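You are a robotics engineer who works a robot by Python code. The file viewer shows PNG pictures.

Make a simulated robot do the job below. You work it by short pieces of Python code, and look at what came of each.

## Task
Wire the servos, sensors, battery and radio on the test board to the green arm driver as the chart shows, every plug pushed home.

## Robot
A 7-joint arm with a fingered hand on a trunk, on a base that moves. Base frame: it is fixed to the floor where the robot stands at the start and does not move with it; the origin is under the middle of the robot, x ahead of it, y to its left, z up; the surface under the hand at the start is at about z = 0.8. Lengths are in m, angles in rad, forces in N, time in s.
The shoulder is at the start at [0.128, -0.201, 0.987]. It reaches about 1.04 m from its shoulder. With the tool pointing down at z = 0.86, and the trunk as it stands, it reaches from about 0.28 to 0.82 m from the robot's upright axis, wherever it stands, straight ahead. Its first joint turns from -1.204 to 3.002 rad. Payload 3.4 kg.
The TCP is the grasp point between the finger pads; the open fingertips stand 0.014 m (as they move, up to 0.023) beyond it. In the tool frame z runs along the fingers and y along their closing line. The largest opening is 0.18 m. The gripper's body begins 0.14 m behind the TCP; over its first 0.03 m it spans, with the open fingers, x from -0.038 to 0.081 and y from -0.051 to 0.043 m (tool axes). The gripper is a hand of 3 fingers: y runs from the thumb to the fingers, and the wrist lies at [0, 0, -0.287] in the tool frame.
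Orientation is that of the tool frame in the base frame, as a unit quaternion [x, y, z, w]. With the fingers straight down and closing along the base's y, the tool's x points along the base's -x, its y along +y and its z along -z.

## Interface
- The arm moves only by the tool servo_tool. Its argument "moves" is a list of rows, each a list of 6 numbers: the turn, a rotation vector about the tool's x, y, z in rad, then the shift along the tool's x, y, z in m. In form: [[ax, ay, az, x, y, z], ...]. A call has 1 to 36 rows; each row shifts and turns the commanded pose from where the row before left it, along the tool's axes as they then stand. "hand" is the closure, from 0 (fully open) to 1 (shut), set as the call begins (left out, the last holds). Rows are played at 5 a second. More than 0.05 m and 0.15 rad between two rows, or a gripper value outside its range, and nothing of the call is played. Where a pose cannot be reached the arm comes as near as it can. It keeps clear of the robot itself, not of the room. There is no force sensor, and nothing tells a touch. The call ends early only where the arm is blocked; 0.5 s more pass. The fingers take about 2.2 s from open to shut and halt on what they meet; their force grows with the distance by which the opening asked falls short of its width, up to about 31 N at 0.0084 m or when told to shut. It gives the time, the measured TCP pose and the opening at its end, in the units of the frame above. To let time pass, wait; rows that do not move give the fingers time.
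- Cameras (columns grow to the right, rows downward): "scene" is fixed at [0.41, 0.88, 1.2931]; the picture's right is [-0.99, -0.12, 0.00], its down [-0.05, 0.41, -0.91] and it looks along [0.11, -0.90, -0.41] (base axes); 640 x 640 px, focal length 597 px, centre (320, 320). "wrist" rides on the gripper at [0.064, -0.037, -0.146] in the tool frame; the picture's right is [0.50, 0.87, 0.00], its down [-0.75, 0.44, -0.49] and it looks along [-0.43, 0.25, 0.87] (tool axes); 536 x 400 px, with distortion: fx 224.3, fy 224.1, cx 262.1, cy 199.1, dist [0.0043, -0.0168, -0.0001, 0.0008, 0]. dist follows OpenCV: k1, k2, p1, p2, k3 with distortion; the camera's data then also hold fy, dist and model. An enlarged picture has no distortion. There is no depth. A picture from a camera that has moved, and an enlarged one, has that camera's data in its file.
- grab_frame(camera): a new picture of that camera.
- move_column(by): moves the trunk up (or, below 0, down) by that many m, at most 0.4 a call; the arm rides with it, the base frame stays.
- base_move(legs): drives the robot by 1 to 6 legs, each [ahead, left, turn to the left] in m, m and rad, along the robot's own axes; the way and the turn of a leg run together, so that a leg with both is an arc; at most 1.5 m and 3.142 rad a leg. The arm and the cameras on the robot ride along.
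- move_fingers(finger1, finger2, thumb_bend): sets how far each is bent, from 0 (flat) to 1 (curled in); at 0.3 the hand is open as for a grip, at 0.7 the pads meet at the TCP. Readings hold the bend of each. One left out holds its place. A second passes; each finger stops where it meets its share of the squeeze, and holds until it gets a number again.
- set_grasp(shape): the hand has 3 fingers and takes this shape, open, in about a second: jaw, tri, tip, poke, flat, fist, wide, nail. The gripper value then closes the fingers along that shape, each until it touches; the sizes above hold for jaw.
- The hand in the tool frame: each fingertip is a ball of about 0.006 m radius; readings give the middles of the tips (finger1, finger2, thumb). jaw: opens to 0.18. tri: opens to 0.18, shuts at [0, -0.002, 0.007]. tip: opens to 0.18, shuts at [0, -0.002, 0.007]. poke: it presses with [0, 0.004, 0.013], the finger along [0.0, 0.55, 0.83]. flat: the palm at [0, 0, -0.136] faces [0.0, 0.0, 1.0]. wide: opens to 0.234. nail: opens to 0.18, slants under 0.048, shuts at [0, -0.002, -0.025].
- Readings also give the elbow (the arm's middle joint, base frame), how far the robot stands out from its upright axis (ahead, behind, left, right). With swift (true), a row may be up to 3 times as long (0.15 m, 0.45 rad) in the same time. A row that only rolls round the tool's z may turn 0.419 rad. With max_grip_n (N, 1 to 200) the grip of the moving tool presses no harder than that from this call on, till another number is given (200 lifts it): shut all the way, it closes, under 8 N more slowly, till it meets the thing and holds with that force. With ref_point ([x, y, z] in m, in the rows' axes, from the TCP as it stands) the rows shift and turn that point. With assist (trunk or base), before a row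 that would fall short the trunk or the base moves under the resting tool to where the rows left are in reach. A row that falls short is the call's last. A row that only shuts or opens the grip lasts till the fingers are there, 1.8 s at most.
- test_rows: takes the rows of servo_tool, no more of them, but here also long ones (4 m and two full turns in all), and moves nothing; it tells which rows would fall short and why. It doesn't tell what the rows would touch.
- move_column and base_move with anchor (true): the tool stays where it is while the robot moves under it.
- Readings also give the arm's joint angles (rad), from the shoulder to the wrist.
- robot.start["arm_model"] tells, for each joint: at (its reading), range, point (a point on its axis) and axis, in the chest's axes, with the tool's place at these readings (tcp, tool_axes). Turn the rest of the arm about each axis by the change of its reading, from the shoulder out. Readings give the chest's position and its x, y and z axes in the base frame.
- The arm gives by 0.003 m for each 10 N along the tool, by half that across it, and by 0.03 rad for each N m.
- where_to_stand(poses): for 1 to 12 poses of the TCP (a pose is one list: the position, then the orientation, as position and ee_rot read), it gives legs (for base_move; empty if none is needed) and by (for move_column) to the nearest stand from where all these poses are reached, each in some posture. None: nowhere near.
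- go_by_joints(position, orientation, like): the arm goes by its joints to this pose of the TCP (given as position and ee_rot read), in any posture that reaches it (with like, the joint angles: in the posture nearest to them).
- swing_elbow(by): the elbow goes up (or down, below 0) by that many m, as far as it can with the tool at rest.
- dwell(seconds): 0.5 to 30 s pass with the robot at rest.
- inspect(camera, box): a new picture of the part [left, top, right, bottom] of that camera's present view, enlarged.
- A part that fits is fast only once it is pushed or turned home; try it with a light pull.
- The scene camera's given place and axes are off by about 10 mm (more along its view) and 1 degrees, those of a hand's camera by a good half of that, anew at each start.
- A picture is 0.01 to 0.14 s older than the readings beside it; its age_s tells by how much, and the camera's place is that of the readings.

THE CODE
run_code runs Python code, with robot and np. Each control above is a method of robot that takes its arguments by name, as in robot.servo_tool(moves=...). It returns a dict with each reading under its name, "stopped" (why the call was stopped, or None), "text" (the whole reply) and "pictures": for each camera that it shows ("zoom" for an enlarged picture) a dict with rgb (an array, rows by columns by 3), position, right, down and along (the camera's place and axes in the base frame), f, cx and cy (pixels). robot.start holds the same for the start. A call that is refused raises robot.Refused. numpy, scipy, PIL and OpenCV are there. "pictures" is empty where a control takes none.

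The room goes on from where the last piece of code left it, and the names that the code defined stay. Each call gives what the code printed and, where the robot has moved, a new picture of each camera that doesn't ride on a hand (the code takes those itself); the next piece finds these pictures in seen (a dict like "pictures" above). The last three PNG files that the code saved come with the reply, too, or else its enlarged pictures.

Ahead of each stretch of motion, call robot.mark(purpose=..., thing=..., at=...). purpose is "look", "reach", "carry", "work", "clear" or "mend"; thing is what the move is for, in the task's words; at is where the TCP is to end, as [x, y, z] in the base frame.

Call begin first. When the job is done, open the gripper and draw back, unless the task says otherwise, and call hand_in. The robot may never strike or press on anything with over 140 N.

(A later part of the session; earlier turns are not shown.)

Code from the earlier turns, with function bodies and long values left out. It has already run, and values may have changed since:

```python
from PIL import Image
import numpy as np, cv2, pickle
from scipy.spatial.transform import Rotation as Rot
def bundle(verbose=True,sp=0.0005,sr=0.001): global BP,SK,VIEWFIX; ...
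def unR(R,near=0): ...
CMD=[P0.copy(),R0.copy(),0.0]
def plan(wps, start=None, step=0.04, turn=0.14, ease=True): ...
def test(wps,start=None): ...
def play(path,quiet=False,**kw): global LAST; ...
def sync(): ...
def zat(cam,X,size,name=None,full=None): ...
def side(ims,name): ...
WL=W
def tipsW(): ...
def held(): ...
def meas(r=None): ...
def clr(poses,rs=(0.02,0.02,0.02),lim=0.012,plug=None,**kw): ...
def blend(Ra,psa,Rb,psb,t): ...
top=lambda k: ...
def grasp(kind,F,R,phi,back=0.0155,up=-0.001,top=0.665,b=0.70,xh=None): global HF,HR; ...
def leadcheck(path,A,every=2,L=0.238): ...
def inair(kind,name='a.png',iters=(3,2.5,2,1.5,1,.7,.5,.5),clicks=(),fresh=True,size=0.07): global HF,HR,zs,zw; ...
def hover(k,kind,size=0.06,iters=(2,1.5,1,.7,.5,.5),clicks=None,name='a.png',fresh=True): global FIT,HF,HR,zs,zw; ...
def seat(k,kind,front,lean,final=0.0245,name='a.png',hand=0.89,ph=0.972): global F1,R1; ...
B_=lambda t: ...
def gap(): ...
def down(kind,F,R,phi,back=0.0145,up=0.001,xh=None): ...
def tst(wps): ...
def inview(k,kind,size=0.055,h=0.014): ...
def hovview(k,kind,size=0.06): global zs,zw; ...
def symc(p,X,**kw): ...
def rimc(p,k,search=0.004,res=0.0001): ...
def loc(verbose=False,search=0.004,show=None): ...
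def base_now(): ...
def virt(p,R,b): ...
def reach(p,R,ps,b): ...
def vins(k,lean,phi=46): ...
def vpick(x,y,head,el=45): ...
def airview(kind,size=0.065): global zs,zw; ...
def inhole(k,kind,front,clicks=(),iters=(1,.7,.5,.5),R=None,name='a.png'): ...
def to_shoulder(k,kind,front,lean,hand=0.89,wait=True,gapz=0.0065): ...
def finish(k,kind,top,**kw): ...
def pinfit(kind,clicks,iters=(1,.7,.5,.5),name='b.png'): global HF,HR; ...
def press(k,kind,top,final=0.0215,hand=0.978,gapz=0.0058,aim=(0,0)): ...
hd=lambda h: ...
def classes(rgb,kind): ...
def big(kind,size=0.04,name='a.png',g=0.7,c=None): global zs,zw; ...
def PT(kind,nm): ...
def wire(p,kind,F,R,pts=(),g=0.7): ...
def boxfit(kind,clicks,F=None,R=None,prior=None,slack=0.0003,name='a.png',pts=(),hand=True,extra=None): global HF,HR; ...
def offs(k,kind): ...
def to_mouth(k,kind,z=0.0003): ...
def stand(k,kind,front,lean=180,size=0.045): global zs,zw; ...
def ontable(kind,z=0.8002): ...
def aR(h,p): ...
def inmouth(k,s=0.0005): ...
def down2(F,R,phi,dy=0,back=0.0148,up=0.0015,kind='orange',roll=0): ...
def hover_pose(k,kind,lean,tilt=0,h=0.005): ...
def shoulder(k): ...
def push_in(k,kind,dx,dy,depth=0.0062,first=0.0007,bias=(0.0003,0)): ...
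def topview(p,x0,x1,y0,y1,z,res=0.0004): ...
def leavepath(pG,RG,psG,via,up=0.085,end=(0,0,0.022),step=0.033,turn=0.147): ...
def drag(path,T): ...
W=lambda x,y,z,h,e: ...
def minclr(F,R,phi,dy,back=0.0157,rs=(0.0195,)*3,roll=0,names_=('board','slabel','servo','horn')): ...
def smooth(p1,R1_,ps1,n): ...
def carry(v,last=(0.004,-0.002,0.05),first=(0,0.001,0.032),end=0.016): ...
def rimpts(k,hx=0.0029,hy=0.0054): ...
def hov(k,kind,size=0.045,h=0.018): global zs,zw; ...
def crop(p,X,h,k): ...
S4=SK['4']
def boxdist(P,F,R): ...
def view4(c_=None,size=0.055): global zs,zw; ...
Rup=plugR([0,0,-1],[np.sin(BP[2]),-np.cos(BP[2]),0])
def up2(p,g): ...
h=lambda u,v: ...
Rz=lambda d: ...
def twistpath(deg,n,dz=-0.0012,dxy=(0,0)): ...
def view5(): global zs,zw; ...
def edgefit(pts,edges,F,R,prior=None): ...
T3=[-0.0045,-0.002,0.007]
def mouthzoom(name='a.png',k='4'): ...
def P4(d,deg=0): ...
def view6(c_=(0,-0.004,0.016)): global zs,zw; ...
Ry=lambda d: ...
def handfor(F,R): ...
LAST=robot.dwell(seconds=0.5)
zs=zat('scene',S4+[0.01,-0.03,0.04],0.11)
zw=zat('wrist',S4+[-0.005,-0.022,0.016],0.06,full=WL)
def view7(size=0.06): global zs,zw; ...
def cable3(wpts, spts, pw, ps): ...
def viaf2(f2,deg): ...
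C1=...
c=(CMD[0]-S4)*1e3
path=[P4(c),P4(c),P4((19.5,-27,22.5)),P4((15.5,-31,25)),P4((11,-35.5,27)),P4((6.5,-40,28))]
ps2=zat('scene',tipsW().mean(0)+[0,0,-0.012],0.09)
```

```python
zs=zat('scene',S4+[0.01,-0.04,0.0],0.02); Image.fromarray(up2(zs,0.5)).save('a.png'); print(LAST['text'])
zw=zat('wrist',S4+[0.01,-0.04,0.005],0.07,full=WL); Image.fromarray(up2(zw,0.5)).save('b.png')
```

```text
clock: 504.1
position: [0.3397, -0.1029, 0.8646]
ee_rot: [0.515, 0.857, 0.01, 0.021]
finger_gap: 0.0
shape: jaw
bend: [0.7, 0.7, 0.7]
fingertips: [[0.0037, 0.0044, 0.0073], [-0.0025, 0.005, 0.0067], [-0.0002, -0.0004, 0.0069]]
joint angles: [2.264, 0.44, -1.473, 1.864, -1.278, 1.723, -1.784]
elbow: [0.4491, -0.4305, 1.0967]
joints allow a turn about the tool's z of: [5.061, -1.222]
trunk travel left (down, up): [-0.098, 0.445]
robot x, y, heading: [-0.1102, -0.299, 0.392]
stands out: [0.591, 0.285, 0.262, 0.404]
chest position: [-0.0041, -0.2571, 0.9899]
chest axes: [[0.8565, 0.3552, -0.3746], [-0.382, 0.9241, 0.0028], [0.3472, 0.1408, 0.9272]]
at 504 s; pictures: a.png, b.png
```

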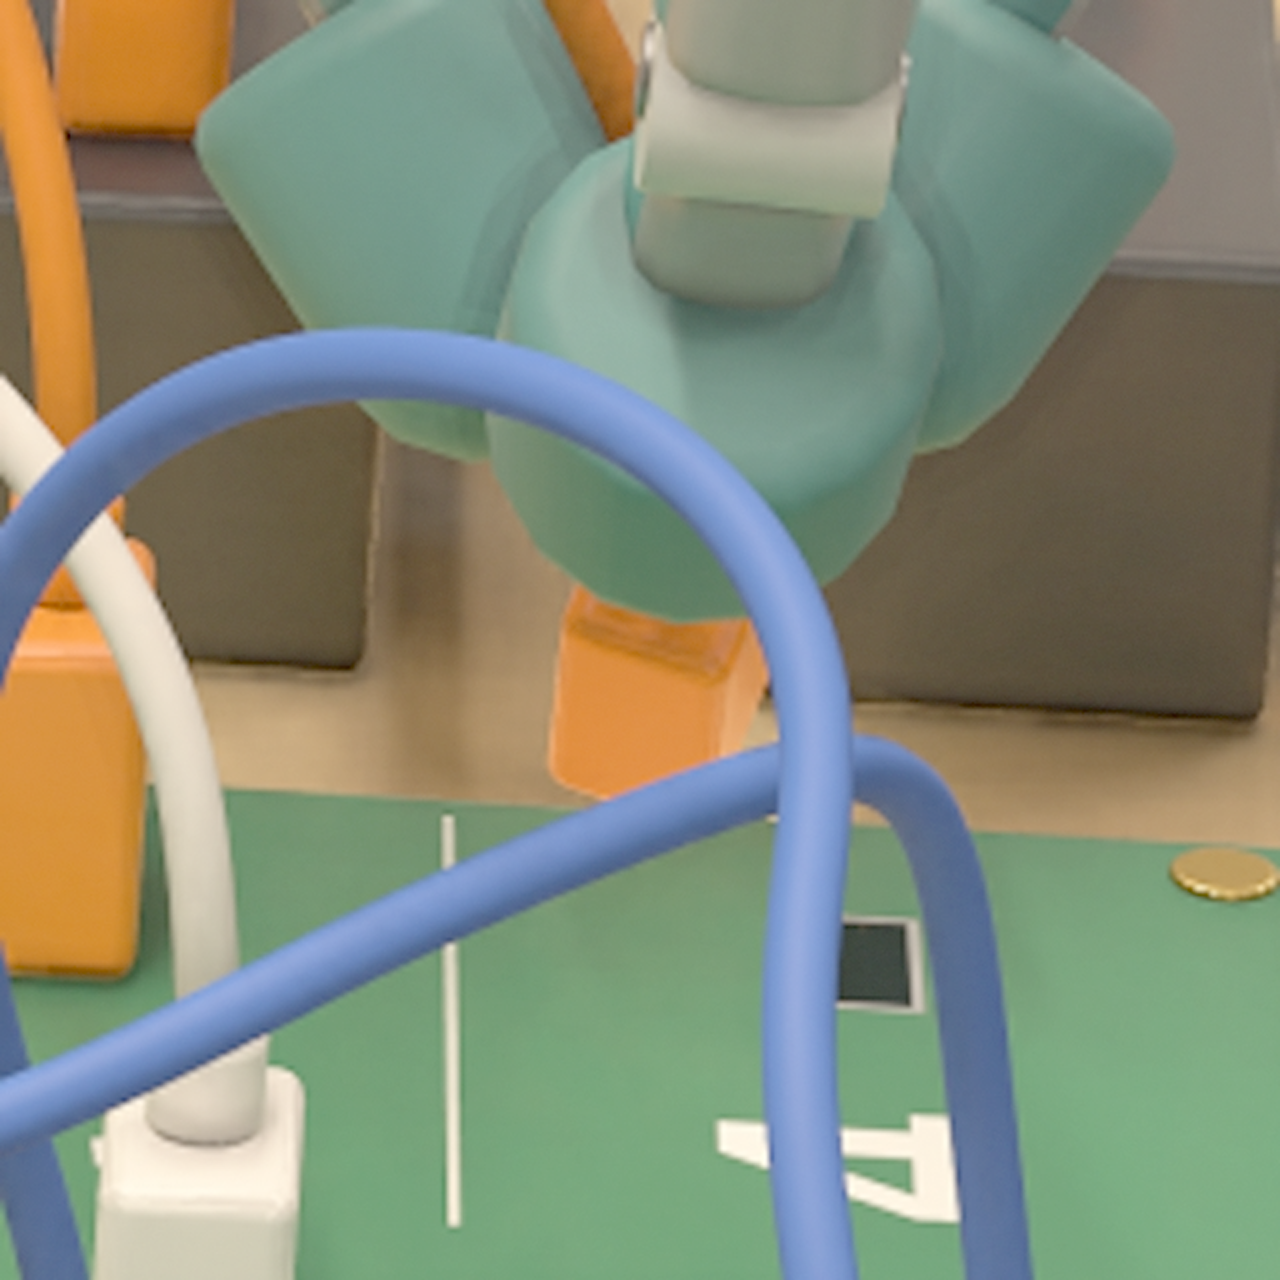

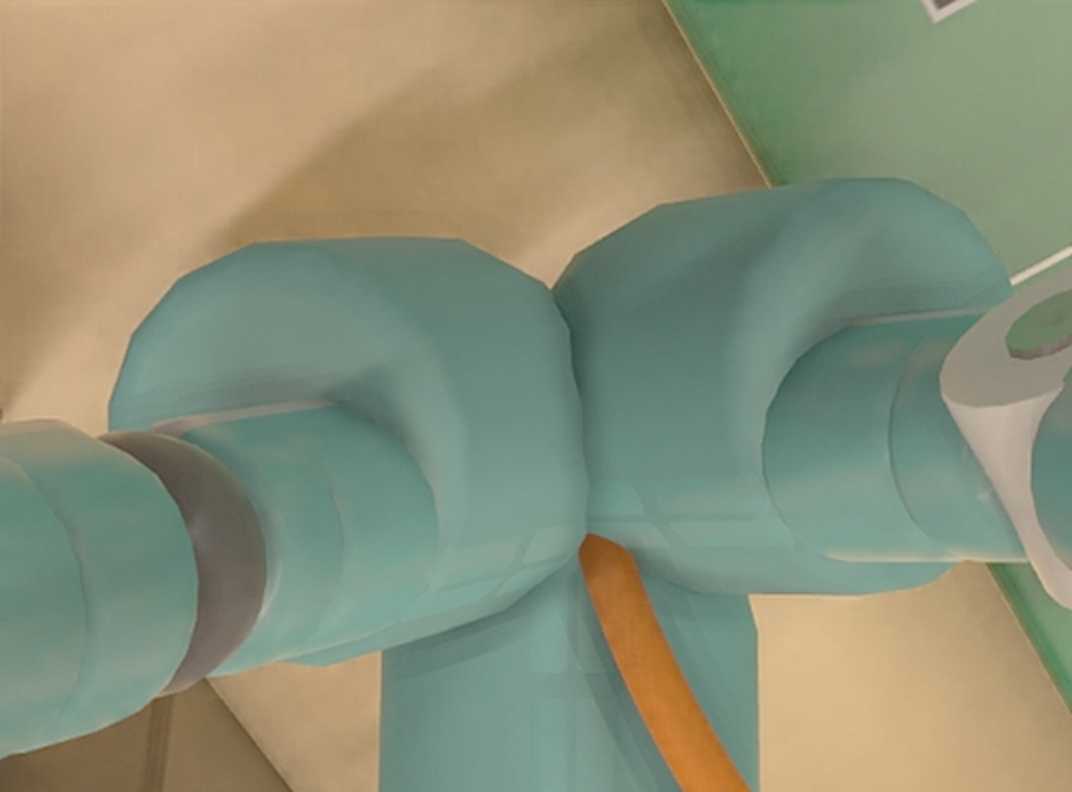

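```python
pin=tipsW().mean(0); print((pin-S4)*1e3)
Rx=lambda d:Rot.from_rotvec([np.radians(d),0,0]).as_matrix()
for Lst in (0.010,0.015):
    F6,R6=edgefit([('s','rb1',h(563,624)),('s','rt1',h(721,680)),('s','fb1',h(550,778))],[('s','rt1','ft1',h(716,755)),('s','fb1','ft1',h(600,800)),('s','rb1','rb2',h(578,590)),('s','rt1','rt2',h(748,625)),('s','ft1','ft2',h(745,742)),('s','ft1','ft2',h(766,685))],S4+[0.01,-0.05,-0.005],Rx(-35)@Rup,prior=lambda F,R:[(np.linalg.norm(F-0.0255*R[:,2]-pin)-Lst)/0.001,((F-(0.0255+Lst)*R[:,2]-pin)[1])/0.003])
    sh=shoulder('4'); print('tongue',(F6+R6[:,2]*0.007-S4)*1e3); print(R6); print('B',(F6-0.0255*R6[:,2]-S4)*1e3)
```

```text
[  8.927  -37.9265  23.0506]
res [ 0.7 -0.  -0.3 -0.2  0.5  0.3 -0.6  0.1 -0.7  0.4  0.3 -0.  -0.1 -0. ]
front [  7.0982 -51.2738  -8.8171] shoulder [  7.5853 -39.1499   7.0817] tips [[8.6, -34.3, 22.7], [12.0, -39.5, 23.5], [6.2, -40.0, 23.0]] tcp [  6.1245 -39.6098  29.9031]
tongue [  6.9277 -55.5172 -14.3817]
[[-0.3696 -0.9289 -0.0244]
 [-0.7334  0.3077 -0.6062]
 [ 0.5706 -0.2062 -0.7949]]
B [  7.7192 -35.8158  11.4539]
res [ 0.8 -0.  -0.4 -0.1  0.5  0.2 -0.7  0.1 -0.8  0.4  0.3 -0.  -0.1 -0.2]
front [  6.6463 -57.5605 -11.8198] shoulder [  7.0807 -45.452    4.0923] tips [[8.6, -34.3, 22.7], [12.0, -39.5, 23.5], [6.2, -40.0, 23.0]] tcp [  6.1245 -39.6098  29.9031]
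tongue [  6.4942 -61.7985 -17.389 ]
[[-0.3755 -0.9266 -0.0217]
 [-0.7326  0.3111 -0.6054]
 [ 0.5677 -0.2114 -0.7956]]
B [  7.2002 -42.1222   8.4681]
at 504 s; pictures: a.png
```

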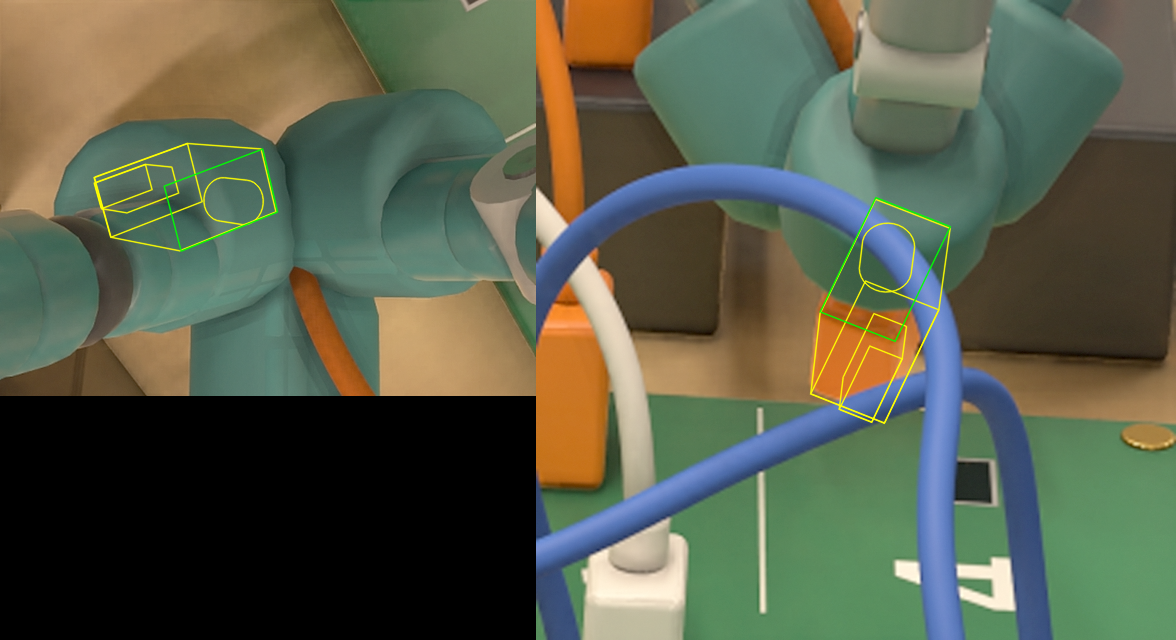

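```python
Lst=0.013
F6,R6=edgefit([('s','rb1',h(563,624)),('s','rt1',h(721,680)),('s','fb1',h(550,778))],[('s','rt1','ft1',h(716,755)),('s','fb1','ft1',h(600,800)),('s','rb1','rb2',h(578,590)),('s','rt1','rt2',h(748,625)),('s','ft1','ft2',h(745,742)),('s','ft1','ft2',h(766,685))],S4+[0.01,-0.05,-0.005],Rx(-35)@Rup,prior=lambda F,R:[(np.linalg.norm(F-0.0255*R[:,2]-pin)-Lst)/0.001,((F-(0.0255+Lst)*R[:,2]-pin)[1])/0.003])
P,Rt=meas(); HF=Rt.T@(F6-P); HR=Rt.T@R6; sync(); ZS0=zs; POSE0=(P,Rt)
pH,RH=handfor(S4+[0,0,0.007+0.010],Rup); psH=np.degrees(unR(RH,CMD[2])[1]); print((pH-S4)*1e3,RH[:,2],psH)
Rm,pm=blend(CMD[1],CMD[2],RH,np.radians(psH),0.45)
wps=[(CMD[0]+[0,0.001,0.022],CMD[1]),(S4+[0.003,-0.022,0.066],Rm,pm),(pH,RH,psH)]
path=plan(wps,step=0.014,turn=0.1); print(len(path),test(wps),clr(path,rs=(0.006,)*3,lim=0.02))
print([np.round((p[0]+p[1]@(HF+0.007*HR[:,2])-S4)*1e3).tolist() for p in path])
```

```text
res [ 0.7 -0.  -0.4 -0.1  0.4  0.2 -0.6  0.1 -0.7  0.4  0.3 -0.  -0.1 -0.1]
[  2.8007 -12.1495  58.4336] [-0.1526  0.5867 -0.7953] 318.2553391926644
11 (3, 'every row is in reach') {'lead o1': (18.0, 'f1.1', 10)}
[[7.0, -59.0, -10.0], [7.0, -58.0, 3.0], [6.0, -52.0, 12.0], [4.0, -44.0, 15.0], [3.0, -35.0, 16.0], [2.0, -28.0, 16.0], [2.0, -21.0, 16.0], [1.0, -14.0, 15.0], [1.0, -8.0, 14.0], [0.0, -3.0, 12.0], [0.0, -0.0, 10.0]]
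at 504 s; pictures: scene, a.png
```

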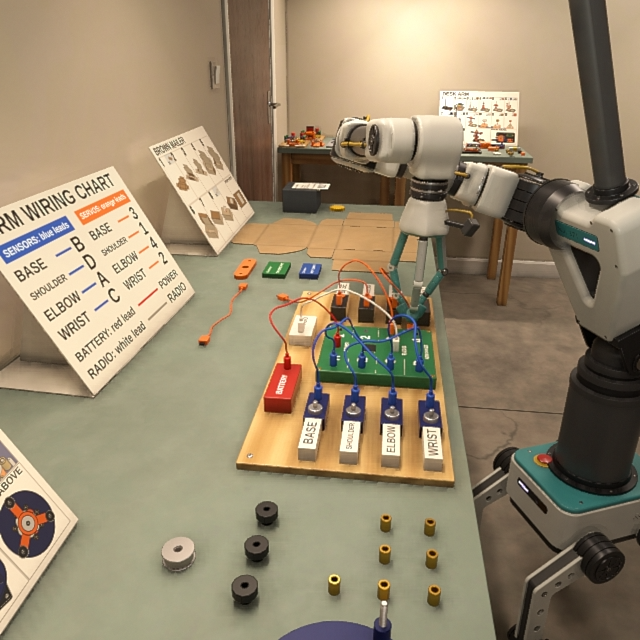

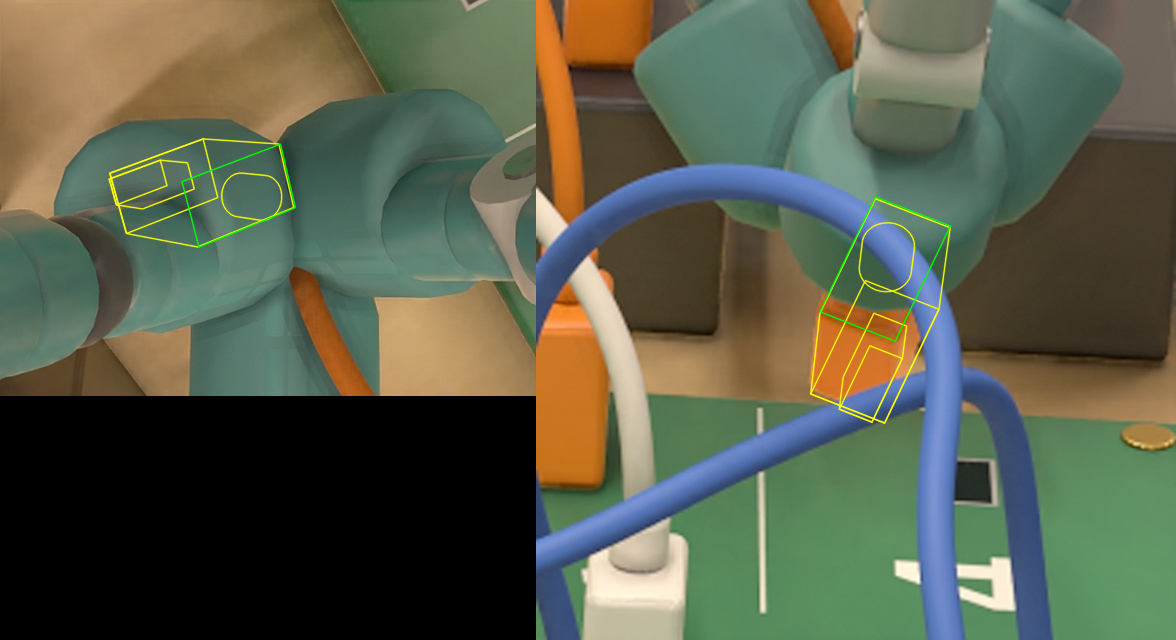

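```python
robot.mark(purpose='mend',thing='orange plug back into socket 4',at=list(pH))
play(path[:4]); loc()
def view8():
    global zw,zs
    F,R=held(); c_=F-0.008*R[:,2]; zs=zat('scene',c_,0.02); zw=zat('wrist',c_,0.06,full=WL)
    Image.fromarray(up2(zs,0.5)).save('b.png'); side([wire(p,'orange',F,R,()) for p in (zw,zs)],'a.png'); print('tips',np.round((tipsW()-S4)*1e3,1).tolist())
view8()
```

```text
t 505.4 stop None p [ 0.337  -0.0921  0.8968] err mm [ 0.7  1.3 -0.3] (read [-0.   1.5 -1.5] ) mrad [ 0.5 -4.7 -1.7] q [ 2.25  0.49 -1.38  1.87 -1.25  1.68 -1.87]
   bend [0.7, 0.7, 0.7] tips [[3.7, 4.4, 7.3], [-2.5, 5.0, 6.7], [-0.5, -0.2, 7.1]]
  n 2 true err mm [-0.7  0.9 -1.4] front above [  3.7 -39.1  19.2]
tips [[5.4, -22.7, 54.8], [9.2, -27.7, 54.8], [3.7, -28.7, 54.2]]
at 505 s; pictures: scene, b.png, a.png
```

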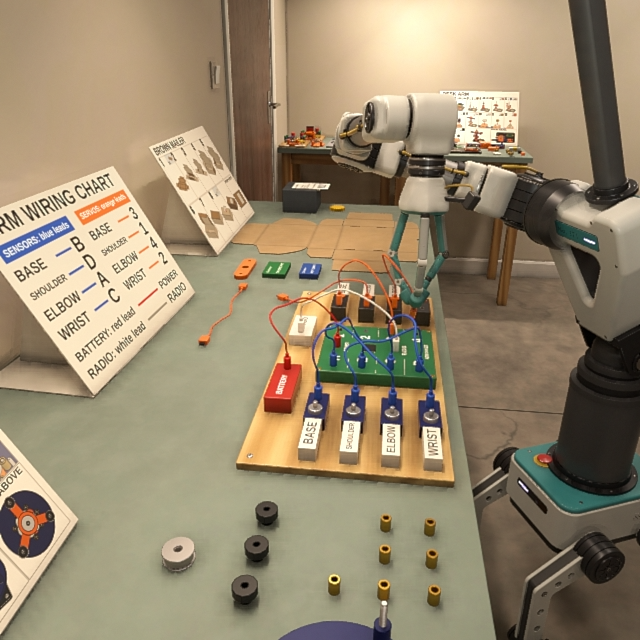

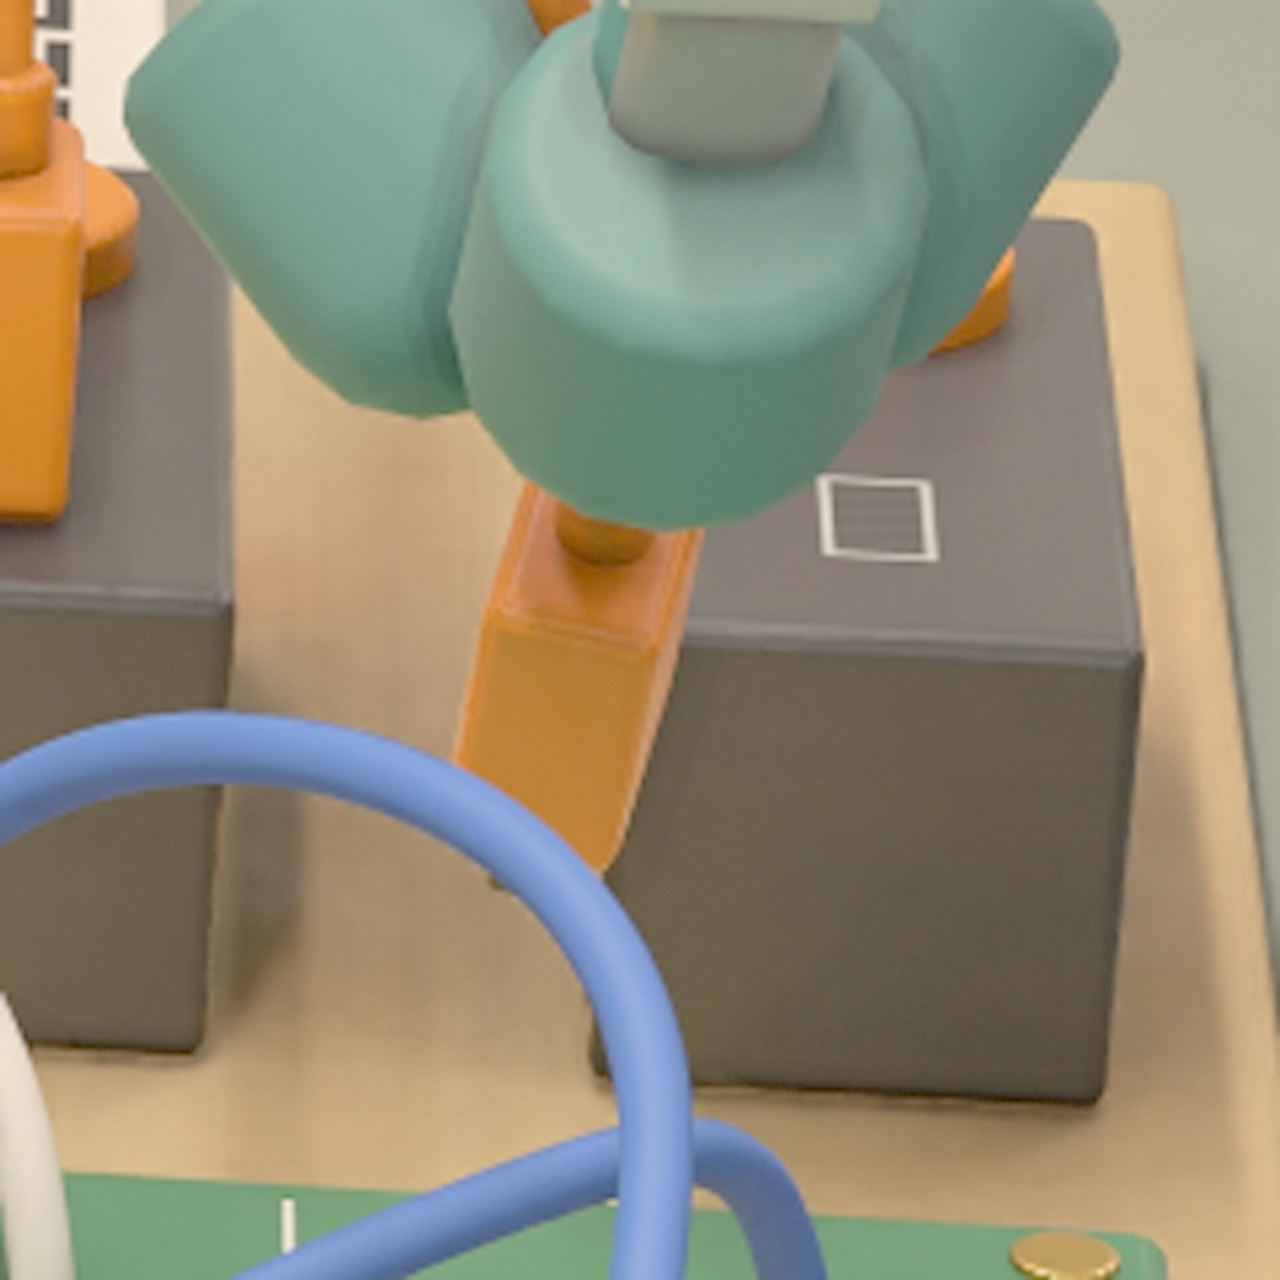

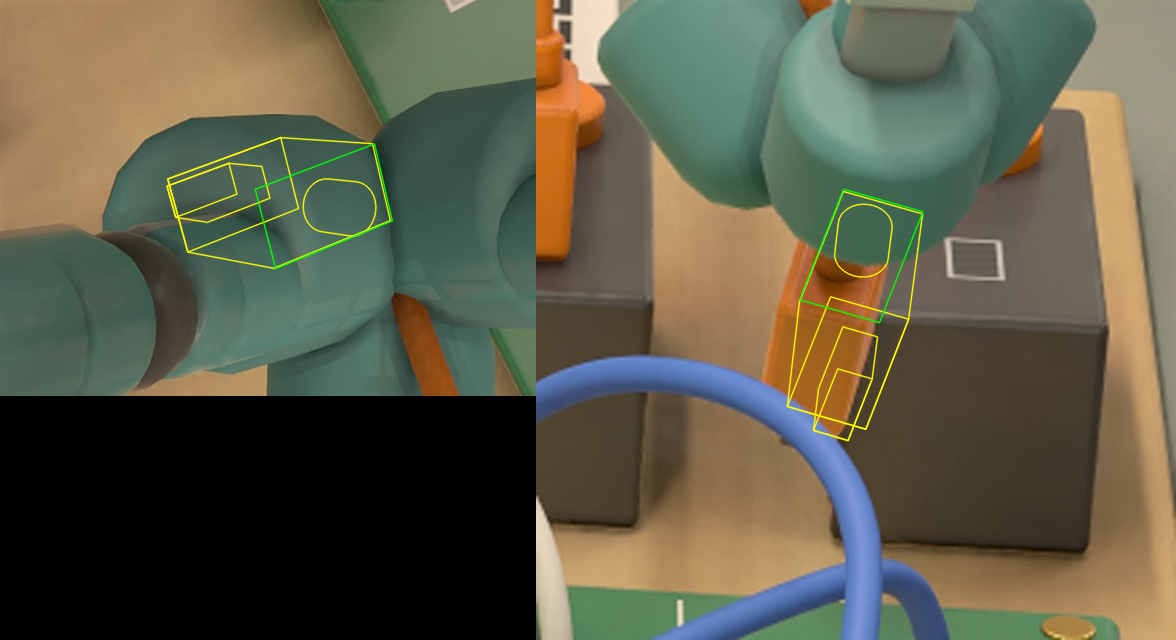

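```python
def hangfit(pts,edges,Lst=0.014,F=None,R=None):
    global F6,R6,HF,HR
    pin=tipsW().mean(0)
    if F is None: F,R=held()
    F6,R6=edgefit(pts,edges,F,R,prior=lambda F,R:[(np.linalg.norm(F-0.0255*R[:,2]-pin)-Lst)/0.002,((F-(0.0255+Lst)*R[:,2]-pin)[1])/0.002])
    P,Rt=meas(); HF=Rt.T@(F6-P); HR=Rt.T@R6
    print('tongue',np.round((F6+R6[:,2]*0.007-S4)*1e3,1),'top leans',np.round(-np.degrees(np.arcsin(R6[:2,2])),1),'twist',round(np.degrees(np.arctan2(-R6[1,0],-R6[0,0]))-90-np.degrees(BP[2]),1),'pin in plug',np.round((pin-F6)@R6*1e3,1))
hangfit([('s','rb1',h(487,619)),('s','rt1',h(659,652)),('s','ft1',h(604,869)),('s',T3,h(489,886))],[('s','rb1','fb1',h(456,765)),('s','rb1','rb2',h(527,485)),('s','rt1','rt2',h(694,535)),('s','ft1','ft2',h(655,745))])
```

```text
res [ 0.4 -0.3 -0.9  0.1 -0.1  0.3  0.2 -0.   0.7 -0.7  0.6  0.5  0.1 -0.1]
tongue [  7.  -45.    9.7] top leans [-1.8 26.7] twist -14.9 pin in plug [  3.3  -1.5 -41.5]
at 505 s; pictures: a.png
```

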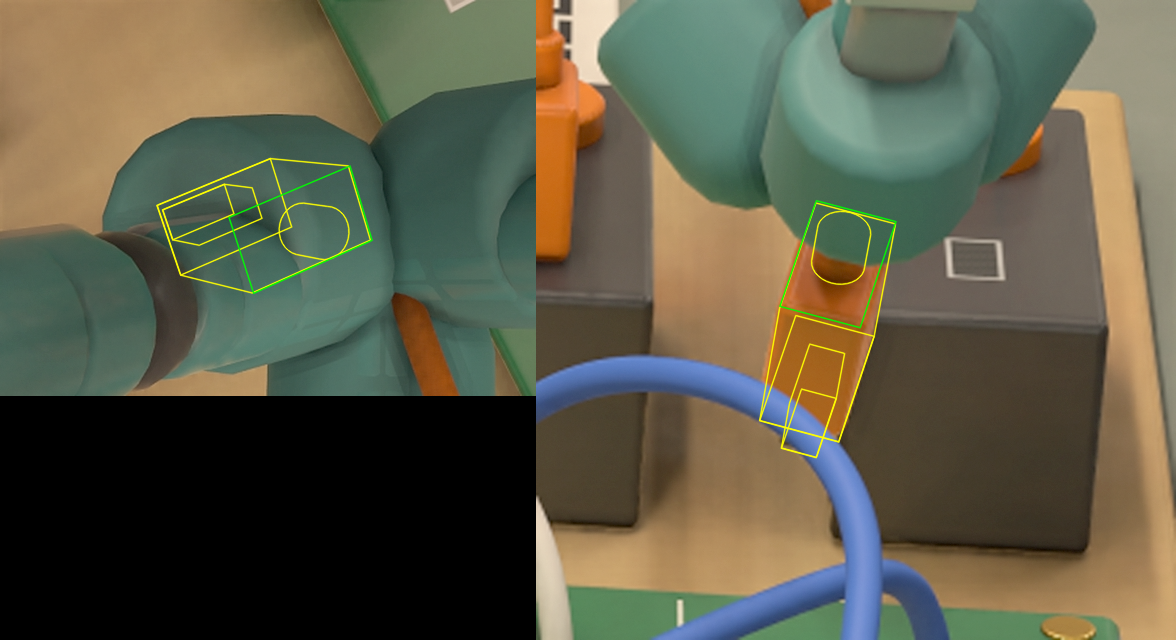

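```python
sync(); pH,RH=handfor(S4+[0,0,0.007+0.009],Rup); psH=np.degrees(unR(RH,CMD[2])[1]); print((pH-S4)*1e3,RH[:,2],psH)
Rm,pm=blend(CMD[1],CMD[2],RH,np.radians(psH),0.5)
wps=[((CMD[0]+pH)/2+[0,0,0.004],Rm,pm),(pH,RH,psH)]
path=plan(wps,step=0.012,turn=0.1); print(len(path),test(wps),clr(path,rs=(0.006,)*3,lim=0.02))
print([np.round((p[0]+p[1]@(HF+0.007*HR[:,2])-S4)*1e3).tolist() for p in path])
play(path); loc(); view8()
```

```text
[ 0.4162 -9.1445 62.3627] [-0.1496  0.5379 -0.8296] 314.7503176039913
7 (2, 'every row is in reach') {'lead o1': (19.0, 'f1.1', 6)}
[[6.0, -41.0, 10.0], [5.0, -34.0, 11.0], [4.0, -26.0, 12.0], [3.0, -19.0, 12.0], [2.0, -11.0, 11.0], [1.0, -4.0, 10.0], [0.0, -0.0, 9.0]]
t 507.2 stop None p [ 0.3349 -0.0735  0.8965] err mm [ 2.5 -1.  -0.3] (read [ 1.4 -0.9  0.5] ) mrad [ 1.8  1.1 -1.8] q [ 1.99  0.77 -1.2   2.04 -1.28  1.32 -2.21]
   bend [0.7, 0.7, 0.7] tips [[3.6, 5.5, 8.0], [-2.4, 6.1, 7.0], [-0.2, 0.0, 6.4]]
no landmarks
  n 0 true err mm [ 2.5 -1.  -0.3] front above [ 2.5 -0.9 15.8]
tips [[3.4, -0.3, 58.7], [8.0, -3.9, 56.8], [2.1, -6.8, 56.7]]
at 507 s; pictures: scene, b.png, a.png
```

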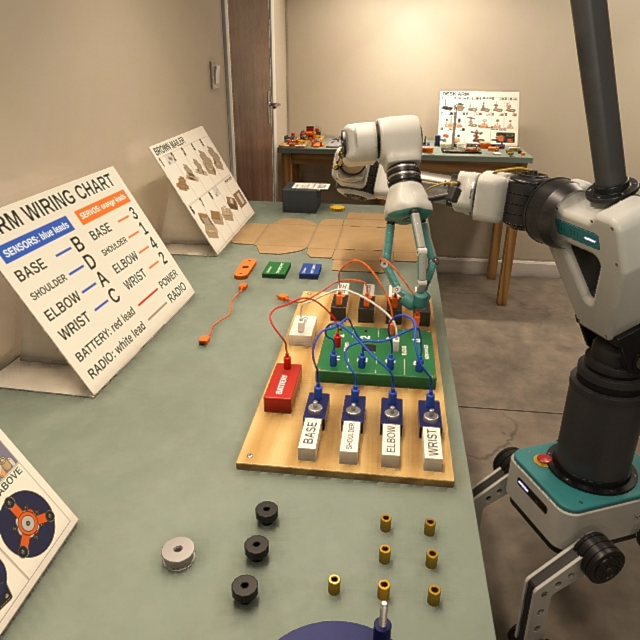

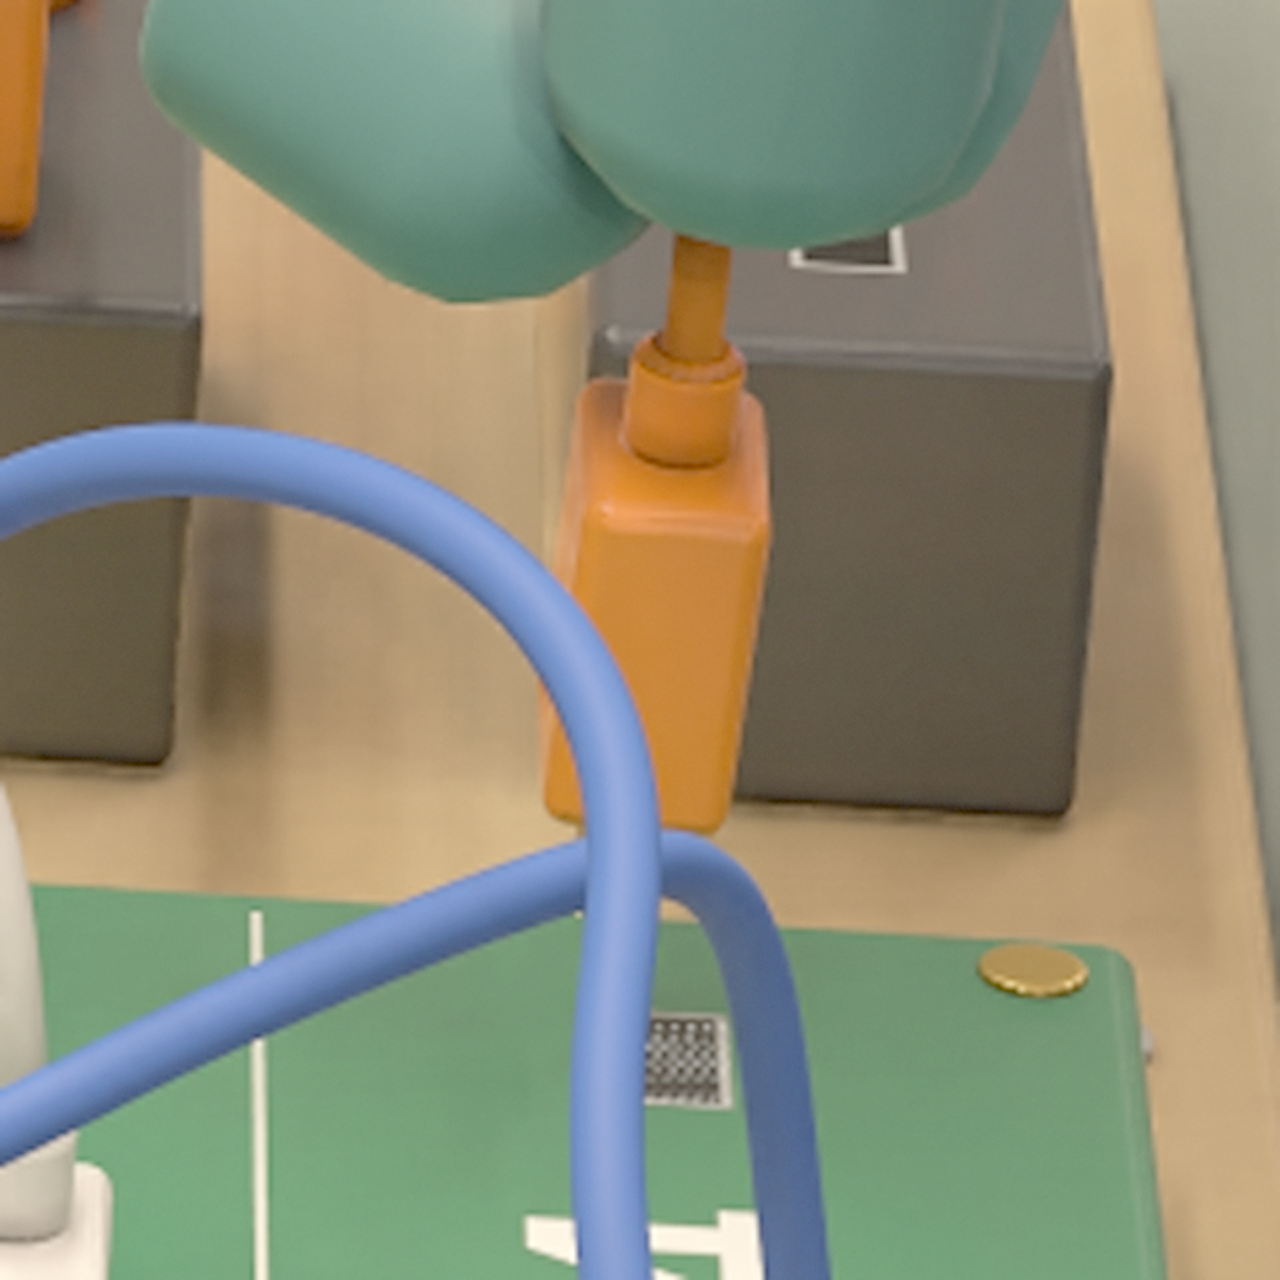

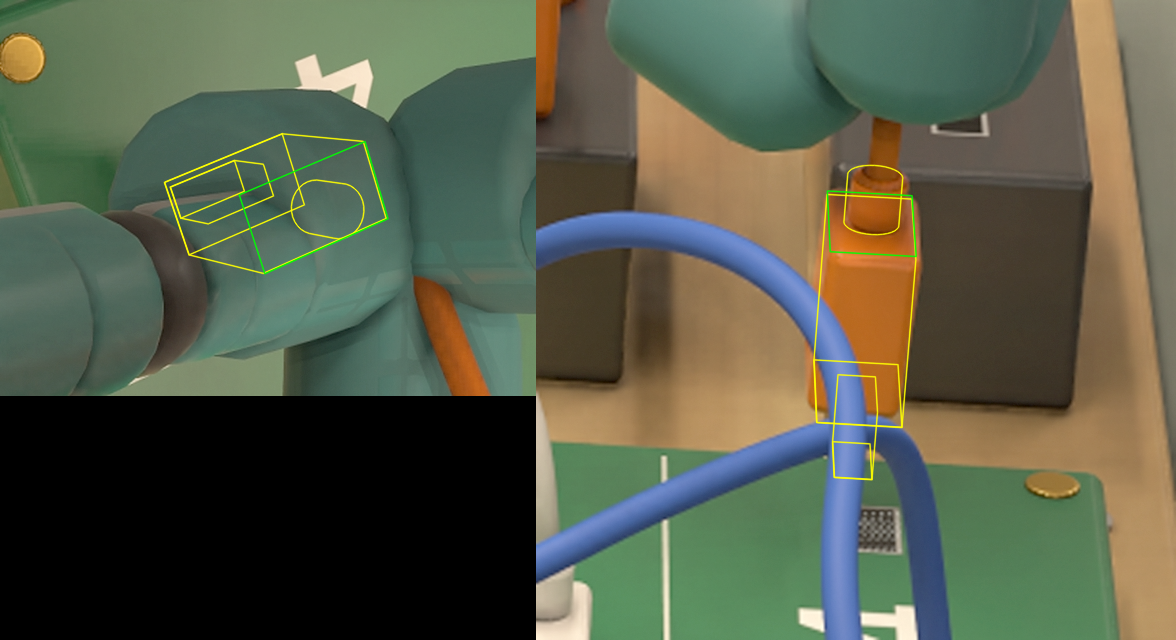

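```python
hangfit([('s','rb1',h(592,524)),('s','rt1',h(766,535)),('s','rb2',h(587,385)),('s','rt2',h(761,394)),('s','fb1',h(548,814)),('s','ft1',h(721,830)),('s','B',h(690,356))],[('s','fb2','rb2',h(541,685))],Lst=0.0155)
Image.fromarray(up2(WL,0.7)).save('c.png')
p=zat('scene',S4+[0,0,0.0],0.04); Image.fromarray(np.clip((cv2.GaussianBlur(p['rgb'].astype(float),(0,0),2)[...,1]-90)*4,0,255).astype(np.uint8)).save('b.png')
```

```text
res [ 0.6 -0.3 -0.4 -0.1  0.3 -0.6 -0.7 -0.3  0.3  0.6 -0.6  0.6  0.   0.2 -0.2  0.  -0.2]
tongue [ 3.4 -8.   7.2] top leans [-3.2  6.4] twist 1.0 pin in plug [  1.3  -3.9 -43.3]
at 507 s; pictures: a.png, c.png, b.png
```

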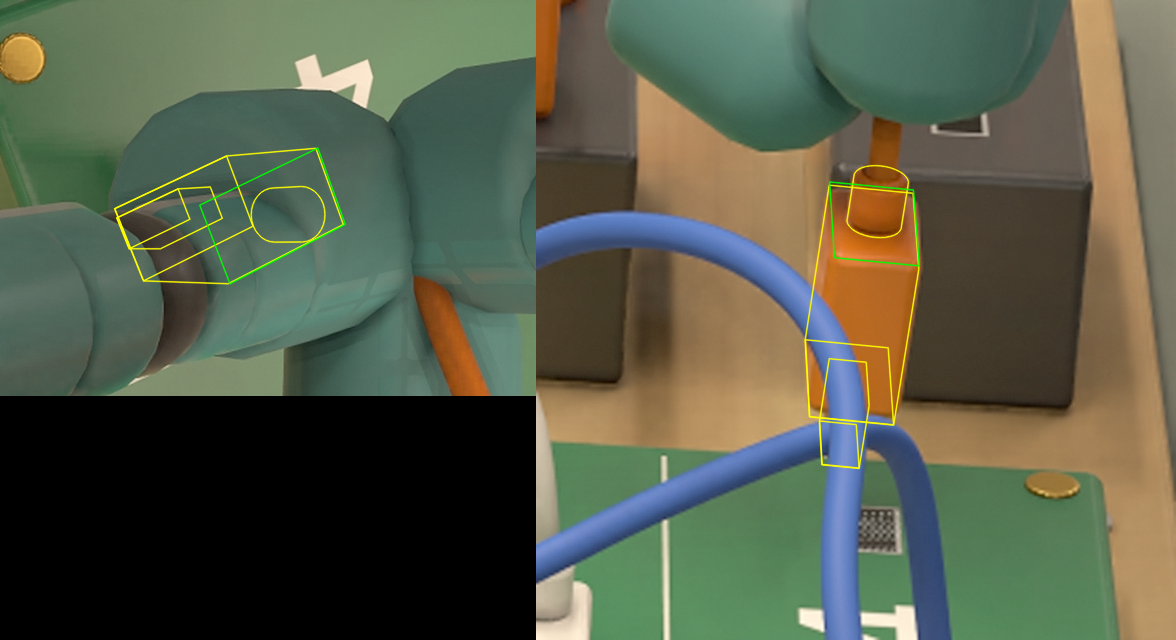

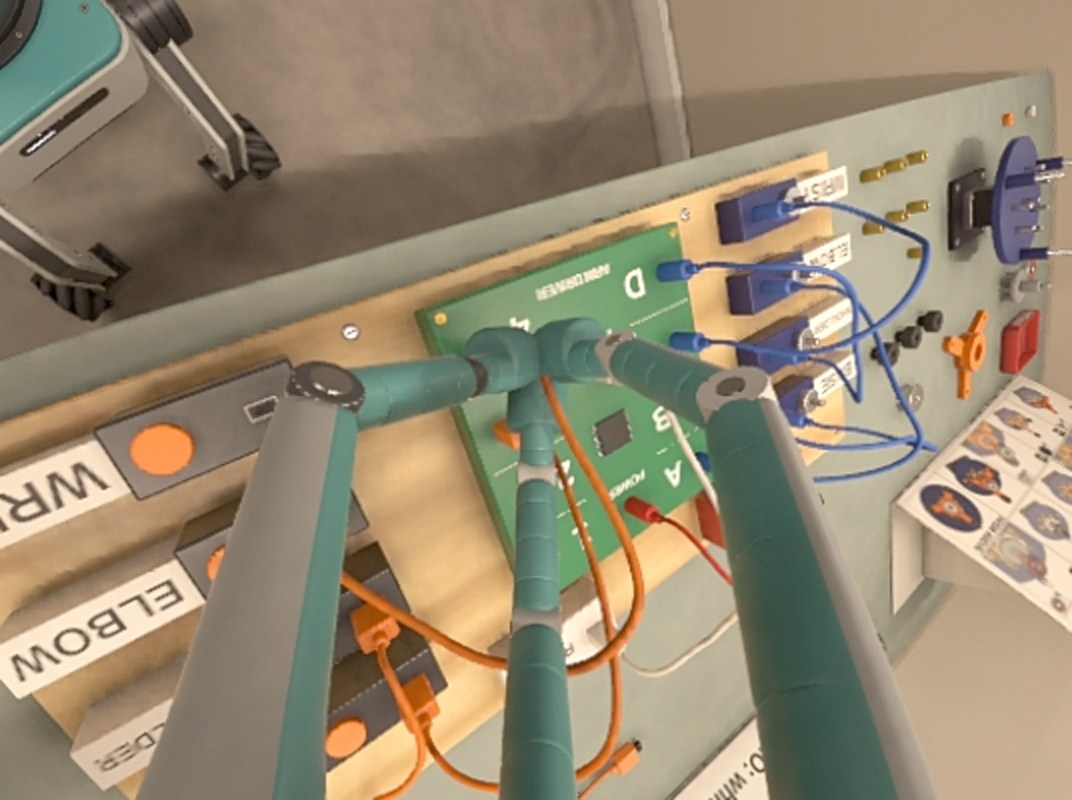

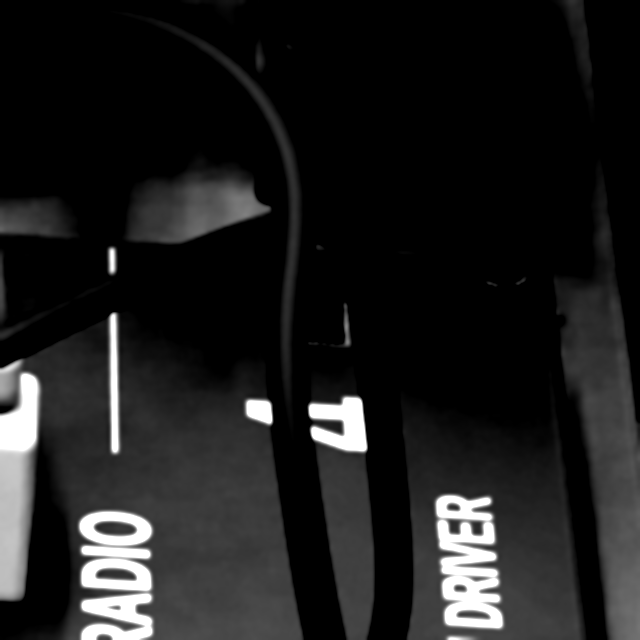

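```python
c=CMD[0].copy()
play([(c+np.array(d)*1e-3,CMD[1],CMD[2]) for d in [(-1.2,2,-1.5),(-2.6,4,-4),(-3.2,5.5,-6)]]); loc(); view8(); mouthzoom('c.png')
```

```text
t 508.3 stop None p [ 0.3309 -0.0681  0.8916] err mm [ 1.6 -1.   0.8] (read [ 1.7 -0.7  0. ] ) mrad [-0.   1.6 -2. ] q [ 1.98  0.76 -1.21  2.05 -1.3   1.31 -2.2 ]
   bend [0.7, 0.7, 0.7] tips [[3.6, 5.5, 8.0], [-2.4, 6.1, 7.0], [-0.2, 0.0, 6.4]]
  n 1 true err mm [ 1.  -0.6  0.7] front above [-1.9 -1.4  9. ]
tips [[-1.4, 5.5, 53.6], [3.2, 2.0, 51.7], [-2.7, -0.9, 51.6]]
at 508 s; pictures: scene, b.png, a.png, c.png
```

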